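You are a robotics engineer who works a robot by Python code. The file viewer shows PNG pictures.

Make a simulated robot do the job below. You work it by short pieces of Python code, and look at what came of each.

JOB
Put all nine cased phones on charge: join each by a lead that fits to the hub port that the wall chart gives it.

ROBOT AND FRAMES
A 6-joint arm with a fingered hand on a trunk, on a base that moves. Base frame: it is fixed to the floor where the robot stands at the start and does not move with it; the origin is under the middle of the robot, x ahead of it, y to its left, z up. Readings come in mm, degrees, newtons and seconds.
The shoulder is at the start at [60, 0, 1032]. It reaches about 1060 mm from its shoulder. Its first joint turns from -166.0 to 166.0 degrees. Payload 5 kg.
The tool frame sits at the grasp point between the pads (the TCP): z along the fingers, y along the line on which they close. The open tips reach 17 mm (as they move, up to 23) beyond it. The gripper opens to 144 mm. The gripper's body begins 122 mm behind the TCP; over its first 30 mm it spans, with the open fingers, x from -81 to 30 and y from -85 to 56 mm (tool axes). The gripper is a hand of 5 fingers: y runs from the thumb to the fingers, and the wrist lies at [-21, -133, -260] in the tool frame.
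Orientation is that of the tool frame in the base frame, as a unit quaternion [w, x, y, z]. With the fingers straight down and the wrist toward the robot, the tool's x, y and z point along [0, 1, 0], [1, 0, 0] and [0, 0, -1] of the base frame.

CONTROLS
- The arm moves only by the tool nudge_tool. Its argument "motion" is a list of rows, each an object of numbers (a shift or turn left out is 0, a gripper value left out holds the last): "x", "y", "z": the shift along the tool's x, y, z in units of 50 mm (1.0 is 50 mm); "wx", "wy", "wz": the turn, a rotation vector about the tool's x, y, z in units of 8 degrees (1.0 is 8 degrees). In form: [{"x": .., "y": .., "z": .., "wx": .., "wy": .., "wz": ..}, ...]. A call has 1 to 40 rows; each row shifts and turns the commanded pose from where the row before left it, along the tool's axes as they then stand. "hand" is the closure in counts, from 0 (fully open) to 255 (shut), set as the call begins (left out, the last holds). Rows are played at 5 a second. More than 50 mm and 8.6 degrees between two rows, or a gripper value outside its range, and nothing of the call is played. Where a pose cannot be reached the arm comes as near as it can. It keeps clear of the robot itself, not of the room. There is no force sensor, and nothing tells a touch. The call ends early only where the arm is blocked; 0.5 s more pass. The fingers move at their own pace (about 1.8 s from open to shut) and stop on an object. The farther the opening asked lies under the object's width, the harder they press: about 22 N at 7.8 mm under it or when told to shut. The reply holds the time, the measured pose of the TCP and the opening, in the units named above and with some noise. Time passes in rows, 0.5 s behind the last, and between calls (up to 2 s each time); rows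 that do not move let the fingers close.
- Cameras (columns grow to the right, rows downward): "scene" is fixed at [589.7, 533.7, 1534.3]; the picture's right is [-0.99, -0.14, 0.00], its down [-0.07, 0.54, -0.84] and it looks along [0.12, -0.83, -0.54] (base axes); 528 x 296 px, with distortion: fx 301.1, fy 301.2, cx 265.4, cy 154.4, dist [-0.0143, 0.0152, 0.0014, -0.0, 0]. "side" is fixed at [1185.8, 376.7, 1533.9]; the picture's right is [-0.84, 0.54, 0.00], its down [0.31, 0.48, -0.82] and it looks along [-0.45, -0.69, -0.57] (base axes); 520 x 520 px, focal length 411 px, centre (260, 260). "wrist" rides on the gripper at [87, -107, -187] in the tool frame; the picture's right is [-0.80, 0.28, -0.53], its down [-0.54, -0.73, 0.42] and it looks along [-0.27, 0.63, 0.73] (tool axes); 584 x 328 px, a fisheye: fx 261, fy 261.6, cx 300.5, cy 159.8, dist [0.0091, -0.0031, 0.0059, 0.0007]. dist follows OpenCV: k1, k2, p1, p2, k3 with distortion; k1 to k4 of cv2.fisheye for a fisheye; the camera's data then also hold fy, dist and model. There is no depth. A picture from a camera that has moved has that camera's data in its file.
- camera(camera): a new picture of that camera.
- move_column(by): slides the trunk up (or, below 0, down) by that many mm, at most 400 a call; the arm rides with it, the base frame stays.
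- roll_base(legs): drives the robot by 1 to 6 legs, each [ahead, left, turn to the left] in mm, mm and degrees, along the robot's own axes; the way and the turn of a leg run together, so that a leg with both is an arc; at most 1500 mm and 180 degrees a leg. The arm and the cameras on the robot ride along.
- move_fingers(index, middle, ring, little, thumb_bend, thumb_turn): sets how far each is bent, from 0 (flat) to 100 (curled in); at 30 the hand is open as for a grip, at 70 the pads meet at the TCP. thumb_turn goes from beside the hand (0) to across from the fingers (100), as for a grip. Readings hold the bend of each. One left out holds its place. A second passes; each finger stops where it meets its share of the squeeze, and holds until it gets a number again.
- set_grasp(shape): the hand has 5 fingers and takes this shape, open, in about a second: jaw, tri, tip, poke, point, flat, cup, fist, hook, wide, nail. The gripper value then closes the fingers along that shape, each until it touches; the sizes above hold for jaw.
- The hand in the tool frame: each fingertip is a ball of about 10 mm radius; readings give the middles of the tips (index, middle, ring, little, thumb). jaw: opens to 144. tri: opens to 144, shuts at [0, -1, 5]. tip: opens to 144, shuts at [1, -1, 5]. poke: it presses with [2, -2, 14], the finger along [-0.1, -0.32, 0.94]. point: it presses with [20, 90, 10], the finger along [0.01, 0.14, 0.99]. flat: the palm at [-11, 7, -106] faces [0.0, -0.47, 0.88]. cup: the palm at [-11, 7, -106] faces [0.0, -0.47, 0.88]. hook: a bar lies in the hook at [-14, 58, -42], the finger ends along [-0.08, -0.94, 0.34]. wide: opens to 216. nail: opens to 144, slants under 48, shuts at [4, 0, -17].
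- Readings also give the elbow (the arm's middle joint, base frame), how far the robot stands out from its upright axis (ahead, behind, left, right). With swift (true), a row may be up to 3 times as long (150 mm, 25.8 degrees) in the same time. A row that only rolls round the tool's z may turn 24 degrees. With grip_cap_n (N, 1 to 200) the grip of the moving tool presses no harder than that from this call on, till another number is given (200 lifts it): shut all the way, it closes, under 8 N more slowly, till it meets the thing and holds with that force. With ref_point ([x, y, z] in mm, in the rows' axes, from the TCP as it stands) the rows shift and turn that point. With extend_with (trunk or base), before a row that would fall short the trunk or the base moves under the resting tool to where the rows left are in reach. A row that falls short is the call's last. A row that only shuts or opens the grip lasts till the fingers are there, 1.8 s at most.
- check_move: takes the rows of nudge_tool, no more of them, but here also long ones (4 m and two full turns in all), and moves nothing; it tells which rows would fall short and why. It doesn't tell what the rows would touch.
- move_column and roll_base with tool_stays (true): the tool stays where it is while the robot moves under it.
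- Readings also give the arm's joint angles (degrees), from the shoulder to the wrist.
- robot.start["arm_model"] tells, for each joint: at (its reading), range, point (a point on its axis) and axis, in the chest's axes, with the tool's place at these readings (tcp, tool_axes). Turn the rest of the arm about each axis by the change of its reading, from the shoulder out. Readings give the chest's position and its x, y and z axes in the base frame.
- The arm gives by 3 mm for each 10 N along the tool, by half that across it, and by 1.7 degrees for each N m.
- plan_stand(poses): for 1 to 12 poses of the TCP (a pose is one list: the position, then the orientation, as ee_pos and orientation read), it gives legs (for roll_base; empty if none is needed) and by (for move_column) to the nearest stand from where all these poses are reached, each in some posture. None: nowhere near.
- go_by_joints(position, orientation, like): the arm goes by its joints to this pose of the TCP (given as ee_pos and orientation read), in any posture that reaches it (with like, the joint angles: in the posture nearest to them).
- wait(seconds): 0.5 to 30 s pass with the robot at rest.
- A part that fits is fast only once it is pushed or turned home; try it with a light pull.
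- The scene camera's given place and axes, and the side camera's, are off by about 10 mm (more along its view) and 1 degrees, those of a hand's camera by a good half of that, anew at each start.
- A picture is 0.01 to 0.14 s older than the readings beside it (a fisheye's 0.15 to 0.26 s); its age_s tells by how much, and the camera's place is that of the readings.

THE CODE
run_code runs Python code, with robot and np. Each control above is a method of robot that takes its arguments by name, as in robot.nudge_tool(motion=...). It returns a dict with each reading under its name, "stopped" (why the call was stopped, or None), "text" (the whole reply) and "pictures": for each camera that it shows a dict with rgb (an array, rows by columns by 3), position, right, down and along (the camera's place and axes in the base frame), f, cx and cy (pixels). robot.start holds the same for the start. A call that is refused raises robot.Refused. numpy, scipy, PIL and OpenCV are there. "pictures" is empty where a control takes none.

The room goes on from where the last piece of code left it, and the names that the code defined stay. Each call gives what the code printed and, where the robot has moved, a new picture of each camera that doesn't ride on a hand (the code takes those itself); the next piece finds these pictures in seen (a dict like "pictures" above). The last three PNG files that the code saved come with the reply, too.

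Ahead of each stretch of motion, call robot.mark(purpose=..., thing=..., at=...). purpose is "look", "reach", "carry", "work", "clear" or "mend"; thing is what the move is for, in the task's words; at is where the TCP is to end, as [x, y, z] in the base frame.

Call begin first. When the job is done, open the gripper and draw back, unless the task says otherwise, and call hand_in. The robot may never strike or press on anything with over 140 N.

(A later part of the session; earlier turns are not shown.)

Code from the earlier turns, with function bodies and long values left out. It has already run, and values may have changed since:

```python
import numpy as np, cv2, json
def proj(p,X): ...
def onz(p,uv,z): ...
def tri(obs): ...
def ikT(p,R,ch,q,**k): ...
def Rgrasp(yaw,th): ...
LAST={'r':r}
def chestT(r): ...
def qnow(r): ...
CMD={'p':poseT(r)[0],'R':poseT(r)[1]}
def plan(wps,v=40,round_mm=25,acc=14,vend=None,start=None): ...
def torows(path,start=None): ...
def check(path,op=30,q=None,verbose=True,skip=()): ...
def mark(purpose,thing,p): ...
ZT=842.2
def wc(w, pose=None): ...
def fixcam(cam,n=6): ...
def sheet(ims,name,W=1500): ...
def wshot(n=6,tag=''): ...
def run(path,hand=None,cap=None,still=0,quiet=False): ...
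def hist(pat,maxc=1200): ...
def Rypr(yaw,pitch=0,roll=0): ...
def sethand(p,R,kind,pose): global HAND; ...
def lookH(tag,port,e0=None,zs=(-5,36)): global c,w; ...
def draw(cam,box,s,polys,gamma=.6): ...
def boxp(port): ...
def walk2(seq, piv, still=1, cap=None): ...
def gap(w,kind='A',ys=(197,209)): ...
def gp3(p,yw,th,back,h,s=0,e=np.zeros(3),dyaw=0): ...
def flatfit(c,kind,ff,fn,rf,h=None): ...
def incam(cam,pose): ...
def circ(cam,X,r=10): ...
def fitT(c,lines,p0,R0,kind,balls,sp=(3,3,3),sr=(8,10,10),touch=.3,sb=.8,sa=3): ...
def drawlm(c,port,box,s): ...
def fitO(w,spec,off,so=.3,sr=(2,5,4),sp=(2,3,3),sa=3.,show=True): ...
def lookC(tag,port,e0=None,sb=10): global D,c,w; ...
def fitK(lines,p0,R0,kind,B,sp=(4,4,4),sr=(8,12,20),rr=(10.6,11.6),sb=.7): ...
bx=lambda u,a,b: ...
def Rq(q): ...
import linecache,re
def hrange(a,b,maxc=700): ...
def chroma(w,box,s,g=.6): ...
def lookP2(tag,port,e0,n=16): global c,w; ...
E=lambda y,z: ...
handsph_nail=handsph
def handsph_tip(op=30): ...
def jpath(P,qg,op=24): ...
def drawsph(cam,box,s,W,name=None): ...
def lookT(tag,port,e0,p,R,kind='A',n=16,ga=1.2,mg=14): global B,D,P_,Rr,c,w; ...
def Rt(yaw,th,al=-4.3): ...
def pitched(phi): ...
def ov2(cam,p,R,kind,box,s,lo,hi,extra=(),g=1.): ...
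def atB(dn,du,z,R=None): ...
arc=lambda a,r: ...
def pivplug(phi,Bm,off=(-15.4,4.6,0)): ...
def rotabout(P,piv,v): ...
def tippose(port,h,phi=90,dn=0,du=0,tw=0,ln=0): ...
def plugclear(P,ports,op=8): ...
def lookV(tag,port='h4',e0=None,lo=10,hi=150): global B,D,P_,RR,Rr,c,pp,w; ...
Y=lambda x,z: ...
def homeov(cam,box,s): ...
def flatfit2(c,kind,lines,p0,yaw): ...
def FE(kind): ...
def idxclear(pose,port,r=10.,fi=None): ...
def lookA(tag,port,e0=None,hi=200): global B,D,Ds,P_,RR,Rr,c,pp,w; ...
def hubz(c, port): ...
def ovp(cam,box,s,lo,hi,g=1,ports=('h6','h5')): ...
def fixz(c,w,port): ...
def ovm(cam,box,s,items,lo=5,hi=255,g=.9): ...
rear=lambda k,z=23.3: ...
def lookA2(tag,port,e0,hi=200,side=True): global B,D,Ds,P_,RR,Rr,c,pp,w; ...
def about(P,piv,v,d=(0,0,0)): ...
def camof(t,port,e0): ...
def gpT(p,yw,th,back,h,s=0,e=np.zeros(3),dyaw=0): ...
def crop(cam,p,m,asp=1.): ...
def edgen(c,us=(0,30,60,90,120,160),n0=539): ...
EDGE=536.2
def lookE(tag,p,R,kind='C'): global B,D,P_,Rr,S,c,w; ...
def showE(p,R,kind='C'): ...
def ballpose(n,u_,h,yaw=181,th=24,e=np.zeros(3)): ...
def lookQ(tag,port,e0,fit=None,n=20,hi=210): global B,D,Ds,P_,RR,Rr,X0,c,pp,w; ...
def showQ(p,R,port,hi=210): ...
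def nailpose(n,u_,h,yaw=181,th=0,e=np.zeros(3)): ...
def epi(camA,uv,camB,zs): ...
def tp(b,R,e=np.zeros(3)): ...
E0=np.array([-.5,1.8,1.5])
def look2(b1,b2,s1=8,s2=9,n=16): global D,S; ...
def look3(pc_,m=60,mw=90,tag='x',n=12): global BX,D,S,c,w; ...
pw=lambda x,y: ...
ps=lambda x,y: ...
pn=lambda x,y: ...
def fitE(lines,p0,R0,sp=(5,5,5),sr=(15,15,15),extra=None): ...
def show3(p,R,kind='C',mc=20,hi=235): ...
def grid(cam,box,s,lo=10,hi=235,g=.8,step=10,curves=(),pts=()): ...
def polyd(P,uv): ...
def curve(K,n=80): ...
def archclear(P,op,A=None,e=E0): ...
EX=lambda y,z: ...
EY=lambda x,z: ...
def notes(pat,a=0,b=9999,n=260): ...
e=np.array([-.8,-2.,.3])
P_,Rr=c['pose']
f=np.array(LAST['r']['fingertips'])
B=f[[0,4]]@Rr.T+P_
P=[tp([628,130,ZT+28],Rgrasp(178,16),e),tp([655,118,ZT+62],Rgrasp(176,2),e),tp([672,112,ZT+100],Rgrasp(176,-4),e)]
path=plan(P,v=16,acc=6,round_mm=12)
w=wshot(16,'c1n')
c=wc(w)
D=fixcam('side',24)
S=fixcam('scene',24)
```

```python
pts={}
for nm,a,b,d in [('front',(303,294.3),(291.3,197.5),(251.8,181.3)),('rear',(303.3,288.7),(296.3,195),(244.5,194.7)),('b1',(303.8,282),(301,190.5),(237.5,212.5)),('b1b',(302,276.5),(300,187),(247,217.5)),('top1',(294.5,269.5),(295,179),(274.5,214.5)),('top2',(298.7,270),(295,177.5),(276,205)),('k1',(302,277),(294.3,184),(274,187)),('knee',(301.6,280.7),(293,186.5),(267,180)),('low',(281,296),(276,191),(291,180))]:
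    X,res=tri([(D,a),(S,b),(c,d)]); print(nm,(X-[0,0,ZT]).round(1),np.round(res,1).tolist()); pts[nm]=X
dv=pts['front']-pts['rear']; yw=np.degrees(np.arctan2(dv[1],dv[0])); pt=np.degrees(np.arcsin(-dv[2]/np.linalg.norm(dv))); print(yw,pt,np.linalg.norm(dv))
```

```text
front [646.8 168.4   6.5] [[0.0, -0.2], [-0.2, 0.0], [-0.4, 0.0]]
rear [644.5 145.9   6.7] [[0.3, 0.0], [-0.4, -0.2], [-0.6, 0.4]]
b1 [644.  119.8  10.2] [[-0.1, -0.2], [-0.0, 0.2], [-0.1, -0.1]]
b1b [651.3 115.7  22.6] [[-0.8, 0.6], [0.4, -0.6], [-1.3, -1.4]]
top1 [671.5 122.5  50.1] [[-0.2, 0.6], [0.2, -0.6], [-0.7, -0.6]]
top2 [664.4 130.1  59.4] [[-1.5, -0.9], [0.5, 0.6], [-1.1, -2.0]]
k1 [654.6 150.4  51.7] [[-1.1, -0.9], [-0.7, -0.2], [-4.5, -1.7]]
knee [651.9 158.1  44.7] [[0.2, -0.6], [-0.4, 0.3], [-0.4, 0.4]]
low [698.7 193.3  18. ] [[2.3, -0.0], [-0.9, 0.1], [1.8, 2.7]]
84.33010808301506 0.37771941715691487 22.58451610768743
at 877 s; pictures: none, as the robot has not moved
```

```python
KA=np.array([[644,138,5],[644,120,8],[652,116,23],[671,122,50],[666,131,58],[656,150,51],[652,158,45],[675,176,30],[699,190,16],[730,170,25],[770,155,38]],float)+[0,0,ZT]
ARCH=np.concatenate([np.linspace(a,b,10) for a,b in zip(KA[:-1],KA[1:])])
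pC=np.array([646.8,168.6,ZT+3.35]); RC=Rypr(84.5); bp=pC-RC[:,0]*11.5+[0.8,0,0]; bp[2]=ZT+17.3; ch=chestT(LAST['r']); q0=qnow(LAST['r'])
for ps in (175,183,190,197):
    for th in (-12,-18,-24):
        P=tp(bp,Rgrasp(ps,th),E0); q,e_,_=ikT(*P,ch,q0); print(ps,th,archclear(P,0,A=ARCH[6:]),q.round(0),round(e_,1))
```

```text
175 -12 (np.float64(7.2), 11, [644.0, 126.0, 849.0]) [  61.    5.  130. -114.  -69.   56.] 0.0
175 -18 (np.float64(7.2), 11, [644.0, 126.0, 849.0]) [  63.    2.  134. -110.  -66.   46.] 0.0
175 -24 (np.float64(7.2), 11, [644.0, 126.0, 849.0]) [  65.   -1.  139. -106.  -63.   36.] 0.0
183 -12 (np.float64(7.3), 11, [644.0, 126.0, 849.0]) [  61.    7.  126. -116.  -74.   54.] 0.0
183 -18 (np.float64(7.2), 11, [644.0, 126.0, 849.0]) [  63.    5.  131. -112.  -71.   45.] 0.0
183 -24 (np.float64(7.2), 11, [644.0, 126.0, 849.0]) [  65.    2.  135. -108.  -69.   35.] 0.0
190 -12 (np.float64(7.6), 14, [659.0, 144.0, 896.0]) [  60.   10.  123. -117.  -79.   52.] 0.0
190 -18 (np.float64(7.6), 11, [644.0, 126.0, 849.0]) [  63.    7.  128. -114.  -76.   43.] 0.0
190 -24 (np.float64(7.5), 11, [644.0, 126.0, 849.0]) [  65.    5.  132. -110.  -74.   34.] 0.0
197 -12 (np.float64(5.2), 14, [660.0, 119.0, 877.0]) [  60.   12.  121. -119.  -83.   50.] 0.0
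197 -18 (np.float64(6.4), 14, [658.0, 118.0, 874.0]) [  62.   10.  125. -116.  -81.   41.] 0.0
197 -24 (np.float64(7.3), 14, [658.0, 118.0, 874.0]) [  65.    8.  128. -112.  -79.   32.] 0.0
at 877 s; pictures: none, as the robot has not moved
```

```python
e=np.array([.3,-1.2,.5]); Rp=Rgrasp(175,-22); bp=pC-RC[:,0]*11.5+[0.6,0,0]; bp[2]=ZT+20.5
P=[tp(bp+[-38,-12,62],Rgrasp(175,-16),e),tp(bp+[-20,0,16],Rp,e),tp(bp,Rp,e)]; path=plan(P,v=18,acc=7,vend=5,round_mm=14); check(path,op=8); print([float(archclear(p_,20 if i<5 else 4,A=ARCH[6:],e=e)[0]) for i,p_ in enumerate(path)])
mark('reach','phone plug of the orange phone\'s lead',P[-1][0]); run(path,hand=255,cap=14,still=2)
w=wshot(12,'c1o'); c=wc(w); P_,Rr=c['pose']; f=np.array(LAST['r']['fingertips']); B=f[[0,4]]@Rr.T+P_; D=fixcam('side',16); S=fixcam('scene',16)
print('balls z',B[:,2]-ZT,'in plug',((B-pC)@RC).round(1).tolist()); show3(pC,RC,mc=26)
```

```text
rows 11 ikerr 0.0 qend [  64.   -1.  137. -108.  -64.   41.] qmin [  63.   -8.  113. -117.  -89.   41.] qmax [  66.    7.  139. -108.  -64.   78.] dq [1. 4. 5. 2. 4. 5.]
  clear {'table': (8.8, 11, 10)}
[28.9, 27.8, 29.4, 33.0, 39.6, 34.5, 23.7, 17.2, 14.0, 11.0, 9.0]
t 880.0 at [644.42 157.66 867.1 ] err [-0.44 -1.8   0.  ] rot [-0.36  0.11 -0.23] w 0.0 tips [2.7, 5.1, 5.7] [-0.1, -8.7, 3.9] q [  64.   -1.  137. -108.  -64.   41.] cz 1030.7
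balls z [19.01 21.79] in plug [[-6.5, 2.3, 15.7], [-20.2, 0.3, 18.4]]
at 880 s; pictures: scene, side, a.png
```

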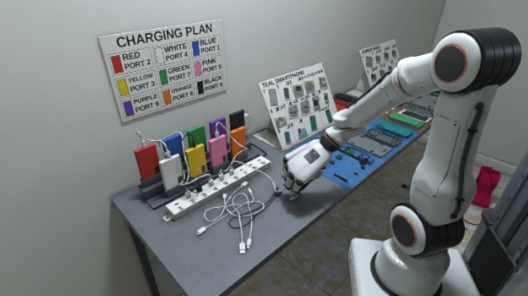

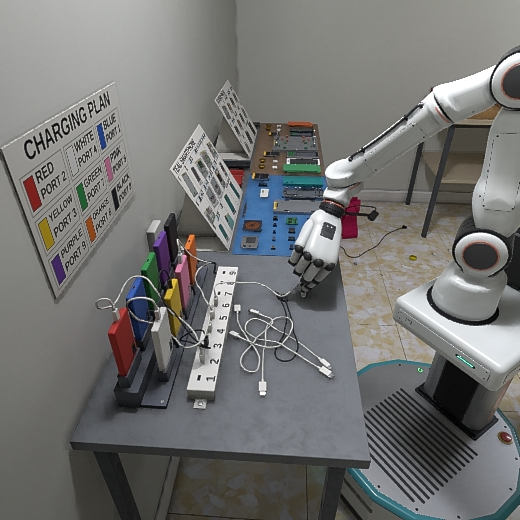

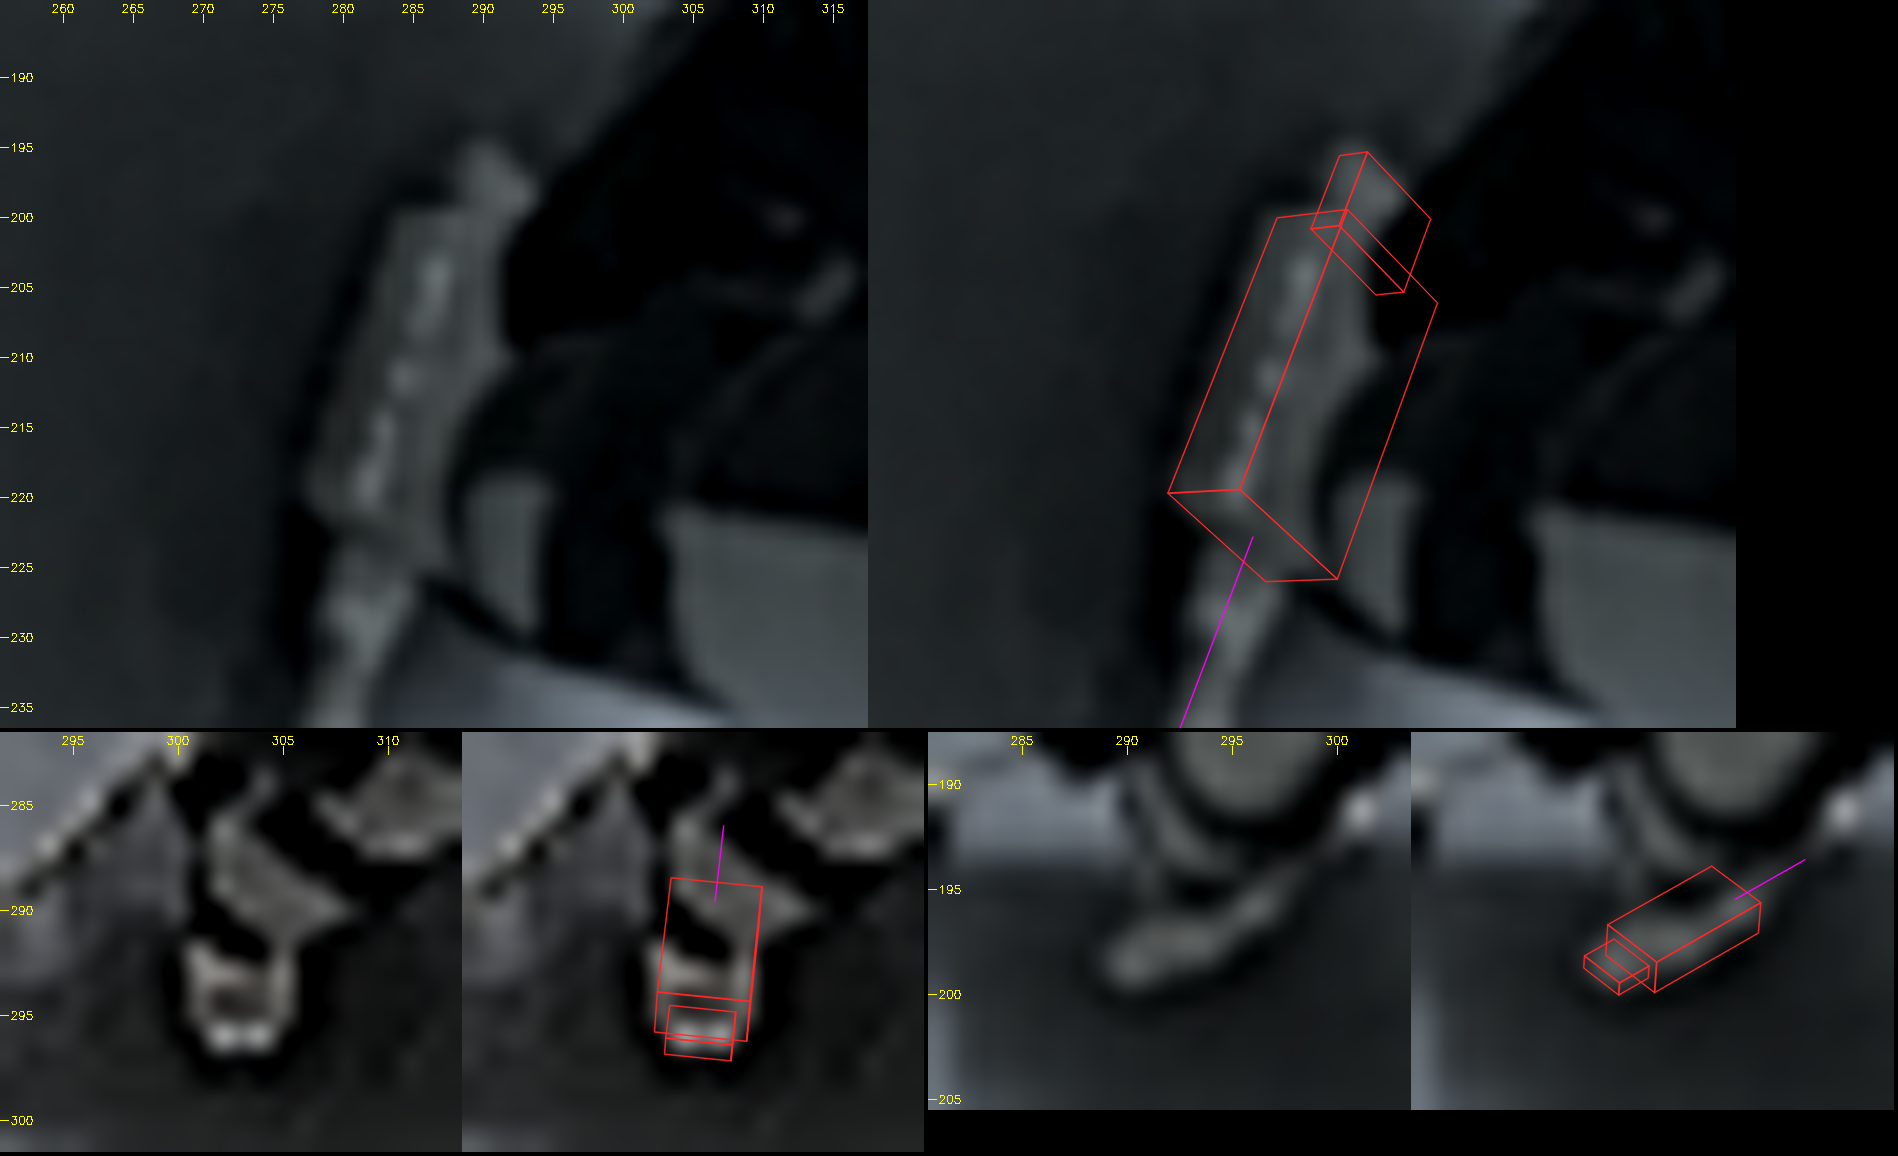

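```python
b0=B.mean(0)+[1.8,1.3,0]; e=P_-CMD['p']; zb=ZT+14.6; BTc=f[[0,4]].mean(0)
tq=lambda n_,u_,z_,ps,th=-22:(np.array([n_,u_,z_])-e-Rt(ps,th,-5)@BTc,Rt(ps,th,-5))
run([tq(b0[0],b0[1],zb+3,175),tq(b0[0],b0[1],zb,175)],still=1,quiet=True)
P=[tq(640,158,zb,190),tq(615,150,zb,228),tq(585,120,zb,268)]; path=plan(P,v=22,acc=6,vend=6,round_mm=20); check(path,op=0); rr_=robot.check_move(motion=torows(path))['text']; print(rr_[:40]); assert 'every row' in rr_
mark('carry','phone plug of the orange phone\'s lead: slide it to the table edge',P[-1][0]); run(path,still=1)
look3(np.array([630,130,850.]),m=66,mw=100)
```

```text
rows 28 ikerr 0.0 qend [  53.   24.  107. -135. -117.   14.] qmin [  53.    4.  107. -135. -117.   14.] qmax [  66.   24.  135. -104.  -71.   38.] dq [1. 1. 2. 2. 3. 2.]
  clear {'table': (2.0, 11, 0)}
every row is in reach
fingertips at the 
t 886.7 at [584.84 119.85 863.2 ] err [ 0.21 -1.7   1.77] rot [-0.32 -0.14  0.09] w 0.0 tips [4.1, 3.1, 4.8] [-1.8, -11.0, 4.5] q [  54.   23.  108. -135. -117.   14.] cz 1030.8
[(236, 218, 381, 350), (238, 145, 365, 243), (138, 160, 438, 360)] [5, 6, 4] [(660, 725), (588, 762), (672, 1200)]
at 887 s; pictures: scene, side, a.png
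```

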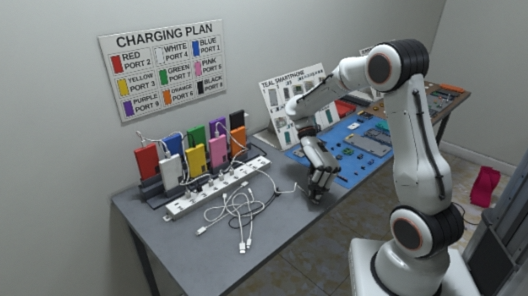

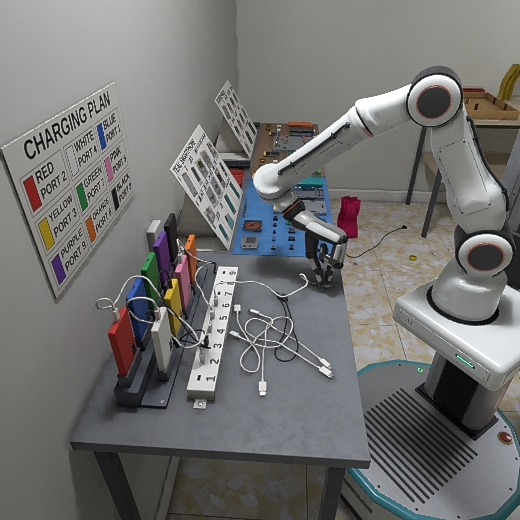

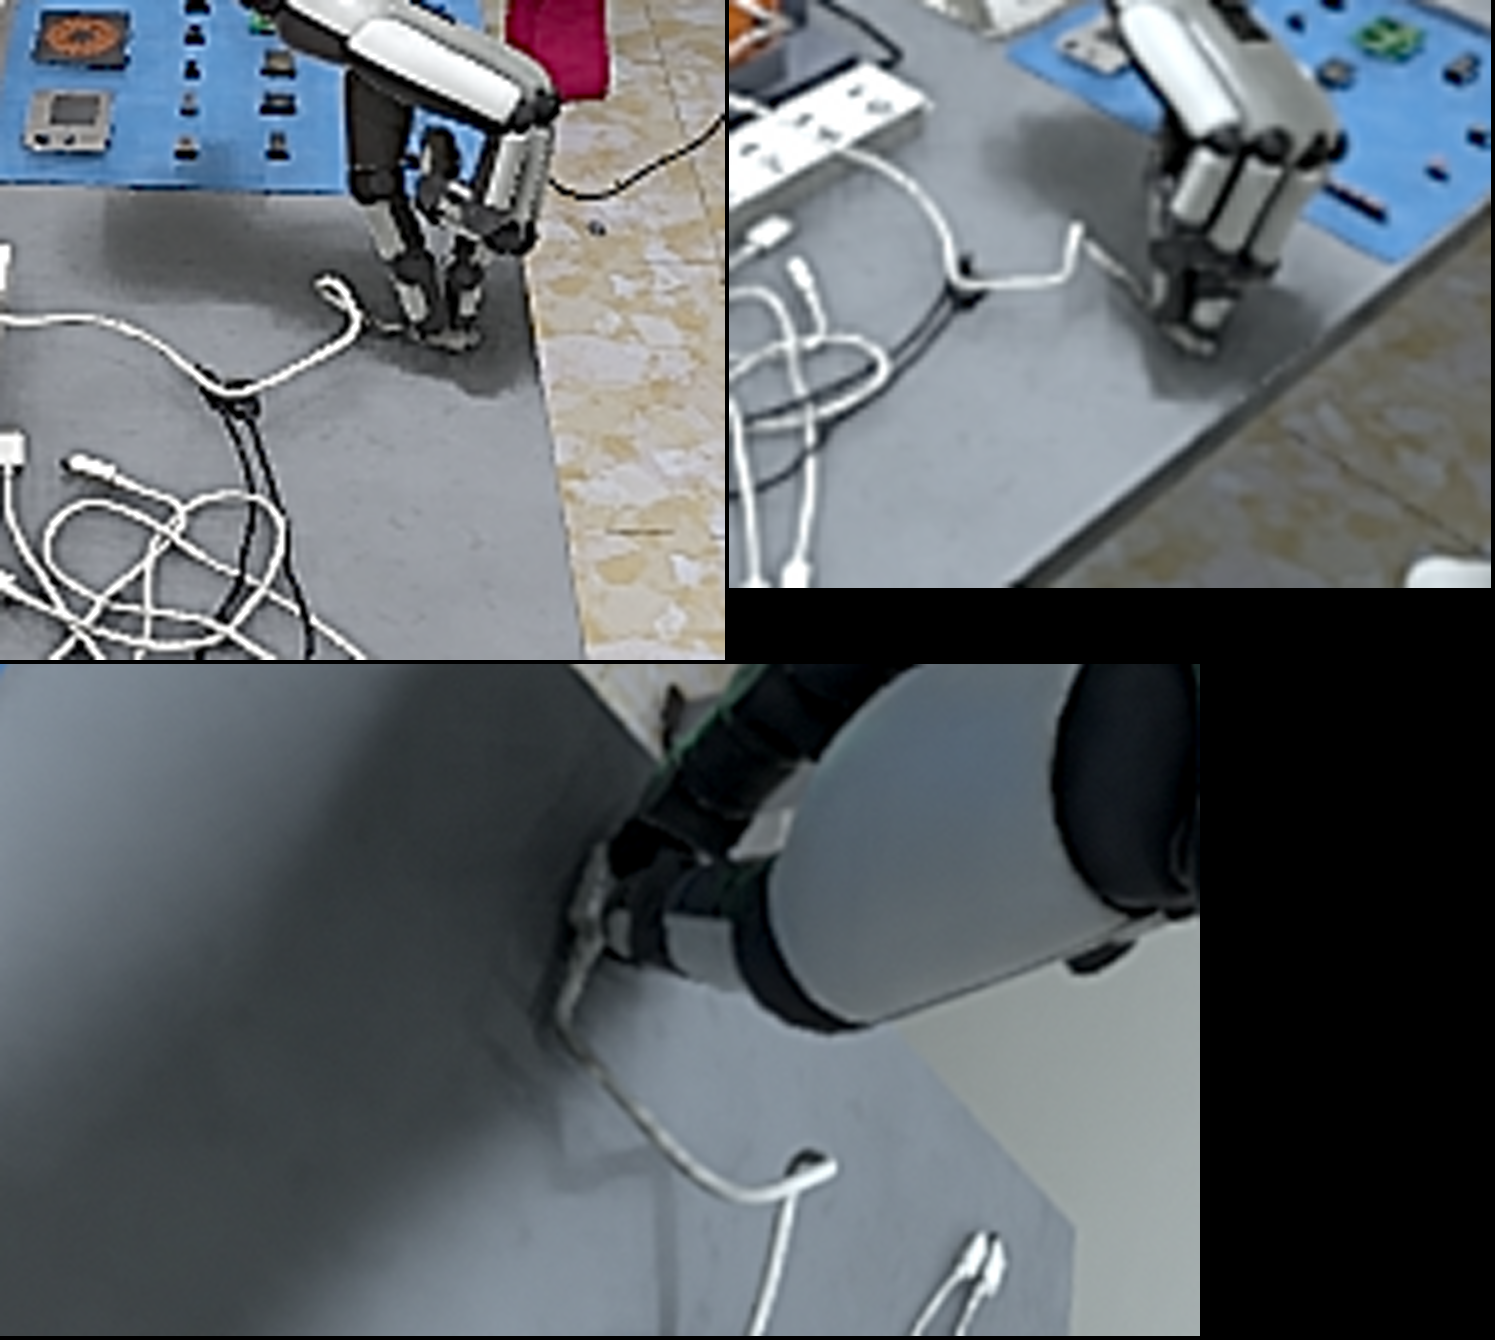

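```python
P=[tq(566,85,zb,280),tq(552,40,zb,292)]; path=plan(P,v=20,acc=7,vend=6,round_mm=20); check(path,op=0); rr_=robot.check_move(motion=torows(path))['text']; print(rr_[:40]); assert 'every row' in rr_
run(path,still=2)
look3(np.array([660,110,850.]),m=82,mw=130)
```

```text
rows 9 ikerr 0.0 qend [  55.   22.  109. -155. -114.   -6.] qmin [  54.   22.  107. -155. -117.   -6.] qmax [  55.   24.  109. -136. -114.   13.] dq [0. 0. 0. 3. 1. 3.]
  clear {'table': (2.0, 11, 0)}
every row is in reach
fingertips at the 
t 889.4 at [552.02  39.57 861.9 ] err [ 0.03 -1.46  0.47] rot [-0.01  0.15  0.16] w 0.0 tips [3.7, 3.6, 5.0] [-1.4, -11.7, 4.8] q [  55.   22.  109. -155. -114.   -6.] cz 1030.8
[(207, 198, 387, 362), (219, 126, 378, 248), (76, 223, 466, 483)] [4, 5, 3] [(656, 720), (610, 795), (315, 1170)]
at 889 s; pictures: scene, side, a.png
```

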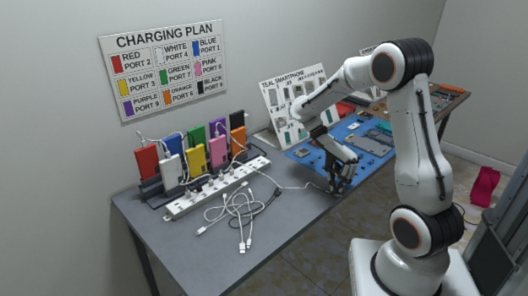

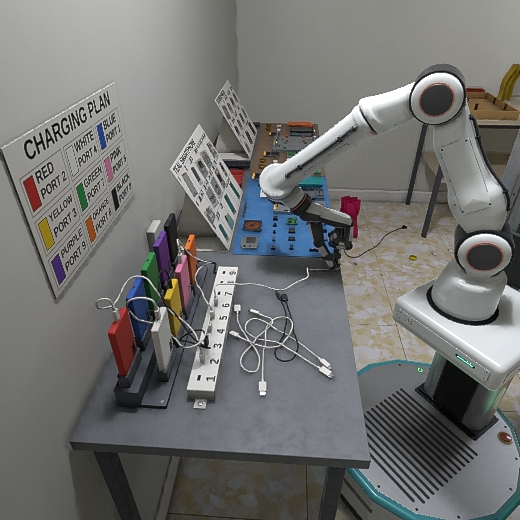

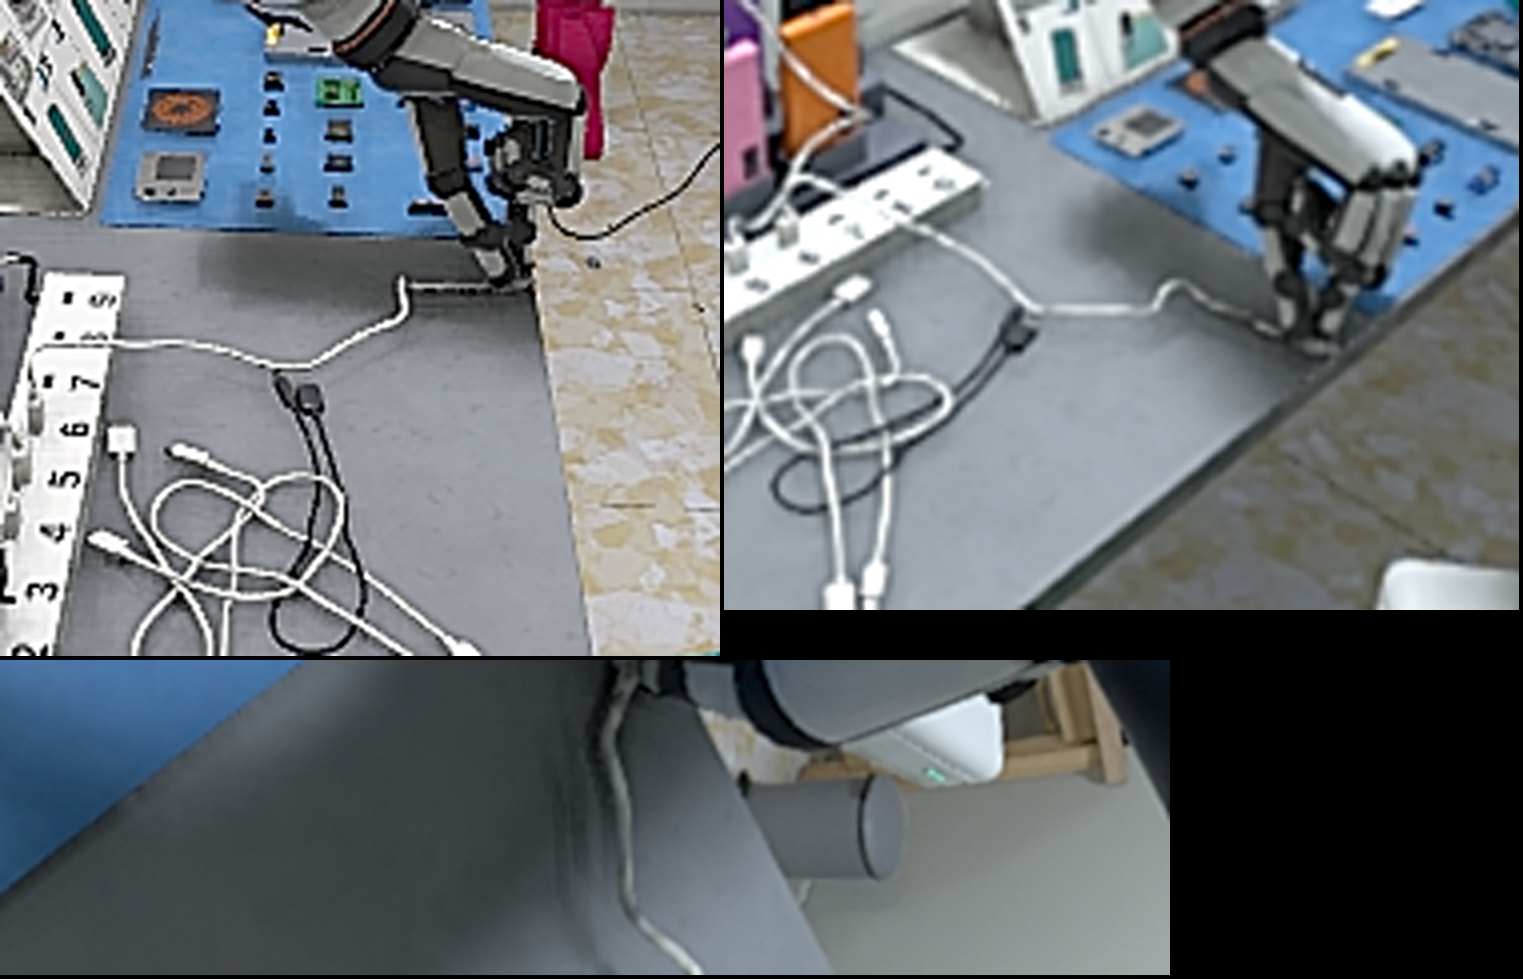

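```python
P=[tq(549,10,zb,290)]; path=plan(P,v=14,acc=7,vend=5); P2=[tq(552,110,zb,282),tq(552,225,zb,273)]; path2=plan(P2,v=30,acc=7,vend=6,start=path[-1]); path=path+[path[-1]]*2+path2
check(path,op=0); rr_=robot.check_move(motion=torows(path))['text']; print(rr_[:40]); assert 'every row' in rr_
run(path,still=1)
w=wshot(16,'c1p'); c=wc(w); P_,Rr=c['pose']; f=np.array(LAST['r']['fingertips']); B=f[[0,4]]@Rr.T+P_; D=fixcam('side',20); S=fixcam('scene',20); print((B-[EDGE,0,ZT]).round(1))
p=np.array([B[:,0].mean()-12,B[:,1].mean(),ZT+3.35]); R=Rypr(182); pm=p-R[:,0]*10; ed=[np.array([[EDGE,p[1]-25,ZT],[EDGE,p[1]+25,ZT]])]
sheet([ov2(c,p,R,'C',crop(c,pm,24,1.2),14,5,150,ed,g=.7),ov2(D,p,R,'C',crop(D,pm,10,1.3),18,10,220,ed,g=.7),grid(D,(205,255,350,345),7)],'a.png',1960)
```

```text
rows 17 ikerr 0.0 qend [  40.   18.  117. -132. -111.   17.] qmin [  40.   18.  108. -156. -115.   -8.] qmax [  59.   24.  117. -132. -111.   17.] dq [3. 1. 1. 3. 1. 3.]
  clear {'table': (2.0, 11, 0)}
every row is in reach
fingertips at the 
t 893.2 at [551.37 224.51 860.6 ] err [-0.32 -1.92 -0.83] rot [-0.72  0.15  0.39] w 0.0 tips [3.7, 3.6, 5.0] [-1.4, -11.7, 4.8] q [  40.   18.  117. -133. -111.   17.] cz 1030.7
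[[ 10.3 221.3  13. ]
 [ 25.2 227.4  13.8]]
at 903 s; pictures: scene, side, a.png
```

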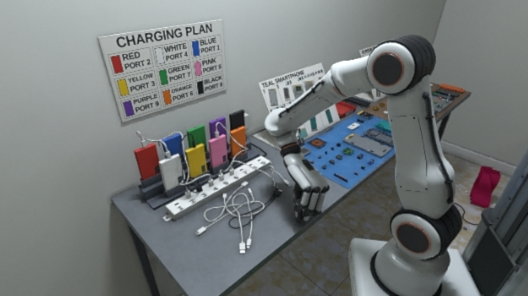

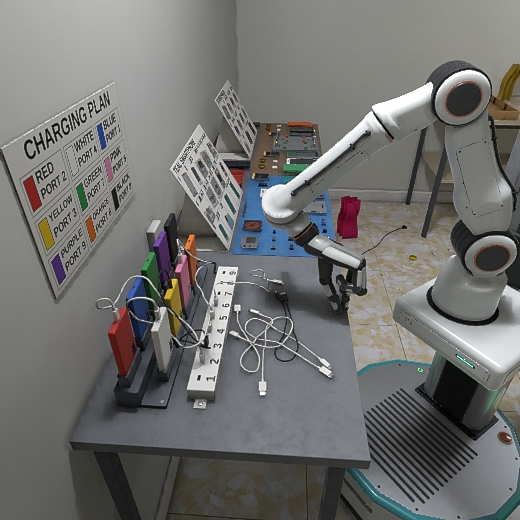

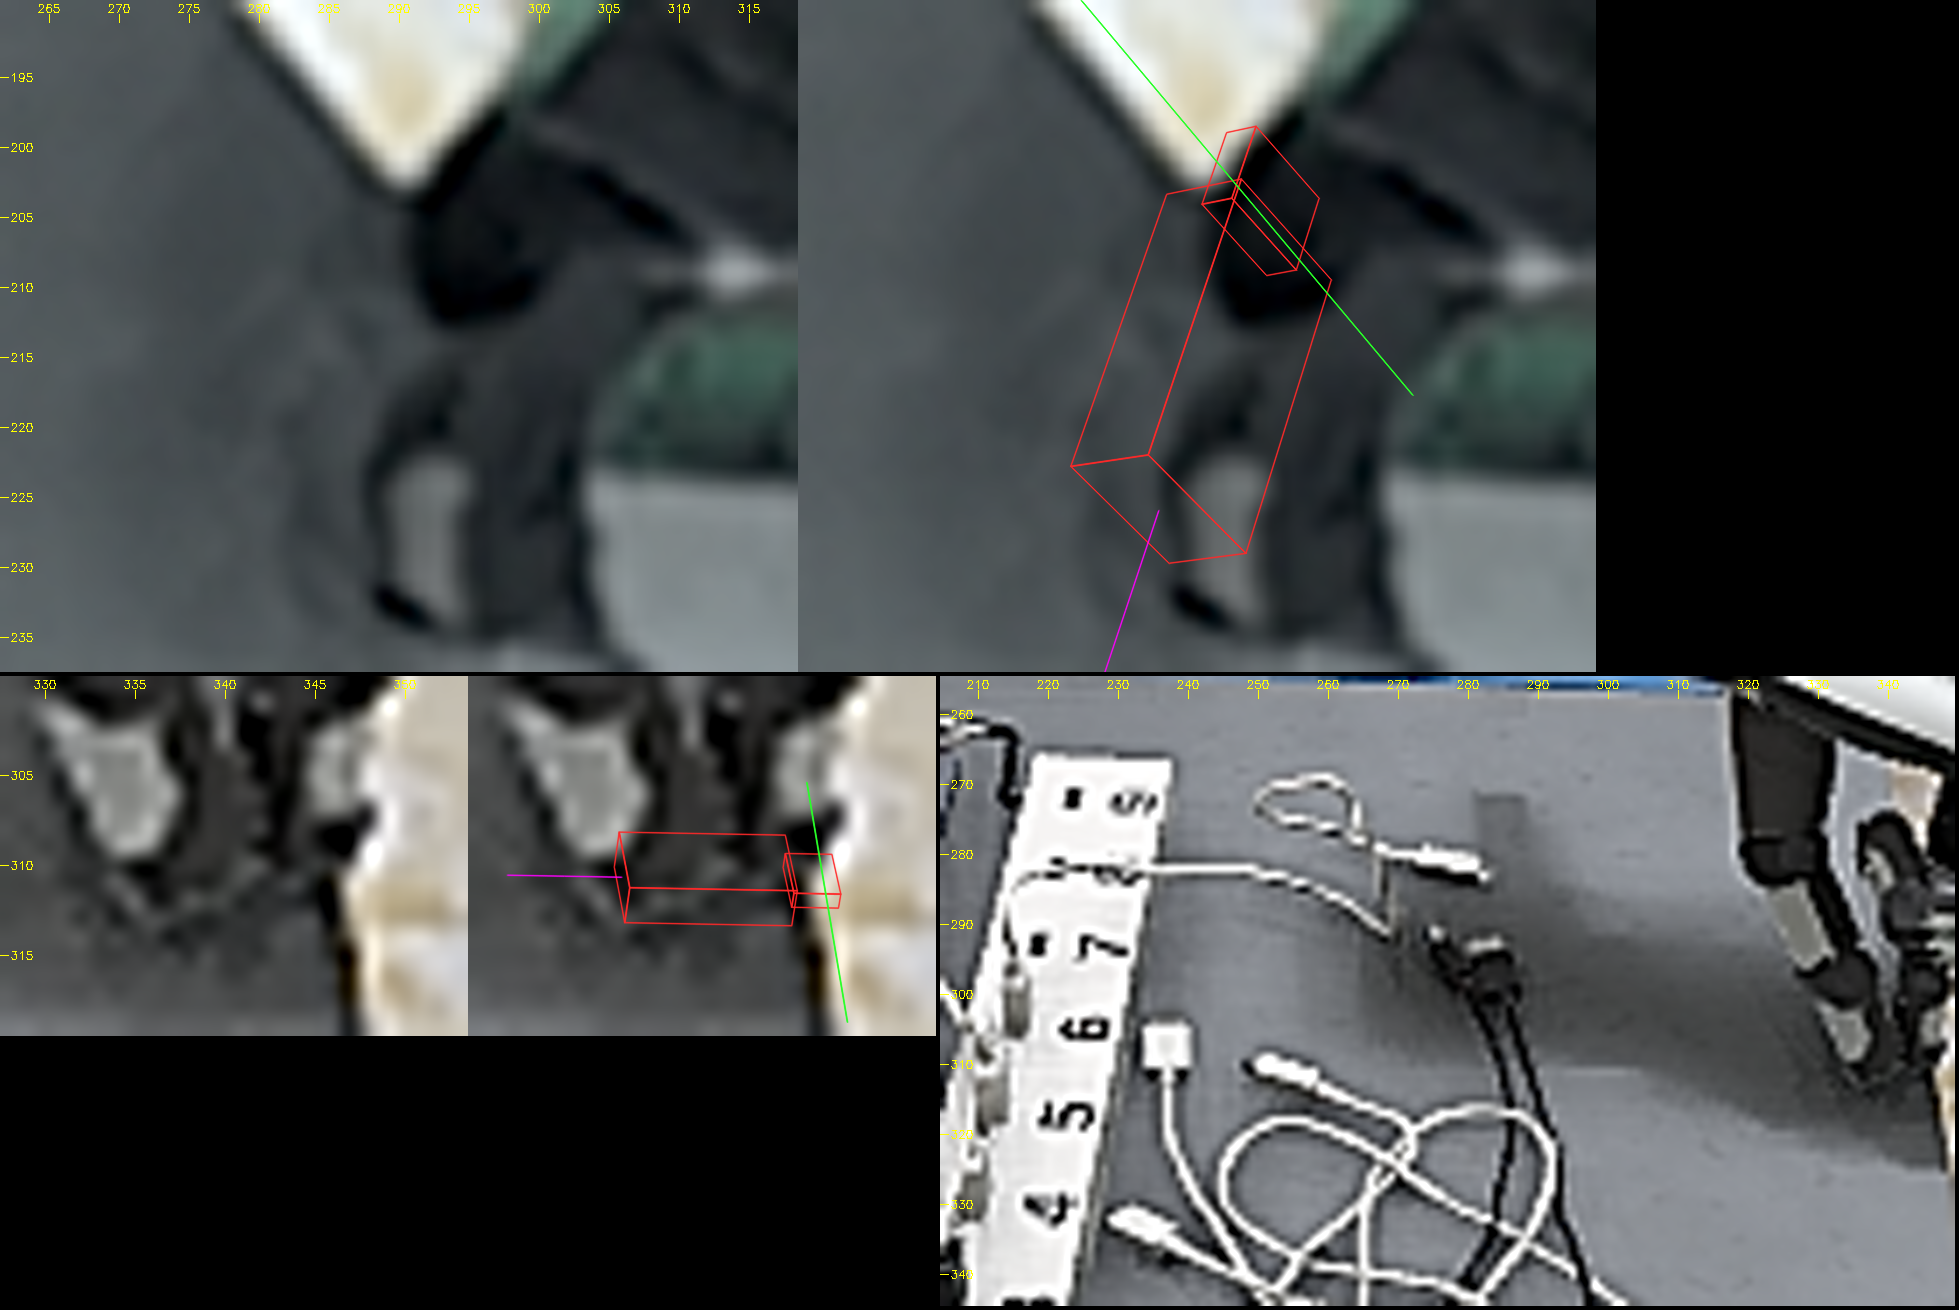

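```python
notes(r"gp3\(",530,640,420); hist(r"set_grasp\(shape='nail'\)",maxc=0)
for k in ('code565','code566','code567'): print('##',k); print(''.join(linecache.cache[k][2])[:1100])
print(onz(D,[(280,282),(272.3,280)],ZT+5)-[0,0,ZT])
```

```text
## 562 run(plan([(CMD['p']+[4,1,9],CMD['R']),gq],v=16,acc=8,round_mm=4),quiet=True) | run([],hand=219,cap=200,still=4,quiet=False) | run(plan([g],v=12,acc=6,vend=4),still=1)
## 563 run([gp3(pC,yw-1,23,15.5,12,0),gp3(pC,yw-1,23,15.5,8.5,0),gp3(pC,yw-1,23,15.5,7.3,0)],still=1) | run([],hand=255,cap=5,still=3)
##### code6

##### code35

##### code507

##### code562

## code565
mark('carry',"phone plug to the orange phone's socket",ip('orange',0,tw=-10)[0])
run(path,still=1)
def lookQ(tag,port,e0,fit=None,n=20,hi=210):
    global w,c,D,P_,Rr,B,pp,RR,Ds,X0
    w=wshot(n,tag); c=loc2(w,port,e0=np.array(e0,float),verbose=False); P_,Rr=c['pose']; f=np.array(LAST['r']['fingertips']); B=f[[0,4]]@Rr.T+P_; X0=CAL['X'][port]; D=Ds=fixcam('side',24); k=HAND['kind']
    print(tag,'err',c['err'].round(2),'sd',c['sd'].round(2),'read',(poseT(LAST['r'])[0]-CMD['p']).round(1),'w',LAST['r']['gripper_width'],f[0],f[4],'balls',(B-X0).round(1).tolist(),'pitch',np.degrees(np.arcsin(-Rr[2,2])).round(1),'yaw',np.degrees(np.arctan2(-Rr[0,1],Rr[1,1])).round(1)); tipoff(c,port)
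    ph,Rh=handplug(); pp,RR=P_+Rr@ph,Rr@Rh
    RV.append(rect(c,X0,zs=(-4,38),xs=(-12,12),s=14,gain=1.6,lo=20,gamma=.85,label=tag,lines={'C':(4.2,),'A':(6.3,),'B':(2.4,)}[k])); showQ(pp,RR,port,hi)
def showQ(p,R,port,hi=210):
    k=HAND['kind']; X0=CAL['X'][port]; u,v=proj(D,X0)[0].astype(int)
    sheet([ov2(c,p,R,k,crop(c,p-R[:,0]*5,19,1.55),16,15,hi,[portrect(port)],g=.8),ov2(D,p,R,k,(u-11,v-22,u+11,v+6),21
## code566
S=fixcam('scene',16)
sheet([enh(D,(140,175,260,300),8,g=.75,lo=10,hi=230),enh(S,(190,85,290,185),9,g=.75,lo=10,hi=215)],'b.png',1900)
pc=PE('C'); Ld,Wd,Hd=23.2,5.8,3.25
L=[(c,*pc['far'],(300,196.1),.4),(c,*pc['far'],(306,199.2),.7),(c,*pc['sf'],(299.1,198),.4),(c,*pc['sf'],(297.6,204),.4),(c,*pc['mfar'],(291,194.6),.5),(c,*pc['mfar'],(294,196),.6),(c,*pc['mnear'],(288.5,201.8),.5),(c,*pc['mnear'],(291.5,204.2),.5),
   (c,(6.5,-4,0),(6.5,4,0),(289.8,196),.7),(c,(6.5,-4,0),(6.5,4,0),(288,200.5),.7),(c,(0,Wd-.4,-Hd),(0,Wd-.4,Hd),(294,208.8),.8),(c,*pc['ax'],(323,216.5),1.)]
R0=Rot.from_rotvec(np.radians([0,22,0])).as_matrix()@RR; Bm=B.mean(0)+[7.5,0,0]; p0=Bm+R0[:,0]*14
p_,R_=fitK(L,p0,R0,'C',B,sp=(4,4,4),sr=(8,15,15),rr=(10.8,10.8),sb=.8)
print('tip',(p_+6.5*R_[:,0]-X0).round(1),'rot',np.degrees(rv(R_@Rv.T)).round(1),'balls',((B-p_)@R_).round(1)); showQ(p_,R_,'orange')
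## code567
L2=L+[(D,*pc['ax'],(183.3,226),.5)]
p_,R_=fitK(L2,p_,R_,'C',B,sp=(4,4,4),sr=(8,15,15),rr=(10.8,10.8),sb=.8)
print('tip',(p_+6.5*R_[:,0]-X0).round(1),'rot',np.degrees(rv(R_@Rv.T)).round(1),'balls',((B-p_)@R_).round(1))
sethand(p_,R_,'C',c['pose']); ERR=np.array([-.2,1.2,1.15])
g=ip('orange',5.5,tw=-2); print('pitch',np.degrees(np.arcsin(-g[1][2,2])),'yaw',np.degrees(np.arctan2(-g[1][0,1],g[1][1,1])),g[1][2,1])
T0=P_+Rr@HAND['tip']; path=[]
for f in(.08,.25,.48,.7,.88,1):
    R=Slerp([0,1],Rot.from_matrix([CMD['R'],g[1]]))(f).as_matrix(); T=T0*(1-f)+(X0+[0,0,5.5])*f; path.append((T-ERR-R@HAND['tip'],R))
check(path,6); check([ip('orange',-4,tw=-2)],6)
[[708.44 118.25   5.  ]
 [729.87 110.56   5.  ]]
at 903 s; pictures: none, as the robot has not moved
```

```python
pC=np.array([707.5,118.5,ZT+3.35]); yw=162; RC=Rypr(yw); e=np.array([-.3,-1.6,.4])
P1=[(CMD['p']+[4,-4,30],CMD['R']),tp([600,190,ZT+85],Rgrasp(235,-6),e)]; path=plan(P1,v=44,acc=14,vend=20); check(path,op=0)
mark('mend','phone plug of the orange phone\'s lead',gp3(pC,yw,23,15.5,7.3,0,e)[0]); run(path,quiet=True)
r=robot.set_grasp(shape='nail'); LAST['r']=r; handsph=handsph_nail
g=gp3(pC,yw,23,15.5,38,0,e); path=plan([gp3(pC,yw+22,14,5,75,0,e),g],v=40,acc=14,vend=8); check(path,op=40); run(path,hand=200,cap=200,still=2)
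w=wshot(16,'c1q'); c=wc(w); P_,Rr=c['pose']; D=fixcam('side',16); S=fixcam('scene',16); print(P_-CMD['p'])
sheet([ov2(c,pC,RC,'C',crop(c,pC-RC[:,0]*10,20,1.3),17,15,235,g=.8),grid(c,(240,150,350,250),7,step=5)],'a.png',1960)
```

```text
rows 8 ikerr 0.0 qend [  47.    9.  112. -124. -111.   54.] qmin [  41.    9.  112. -131. -117.   18.] qmax [  47.   16.  116. -124. -111.   54.] dq [1. 2. 1. 2. 3. 6.]
  clear {'table': (15.5, 11, 0)}
rows 14 ikerr 0.0 qend [  60.   35.   89. -114. -100.  110.] qmin [  47.   10.   89. -124. -111.   56.] qmax [  60.   35.  111. -114. -100.  110.] dq [1. 3. 3. 1. 2. 5.]
  clear {'table': (25.3, 0, 13), 'hub': (18.2, 43, 13), 'sign': (52.1, 96, 10)}
t 909.0 at [718.77 114.65 862.7 ] err [-0.25 -1.81 -0.2 ] rot [-0.28  0.32  0.47] w 29.8 tips [2.4, 26.4, -15.7] [2.4, -26.7, -18.1] q [  60.   36.   89. -114. -100.  110.] cz 1032.2
[-0.56 -1.87  0.23]
at 909 s; pictures: scene, side, a.png
```

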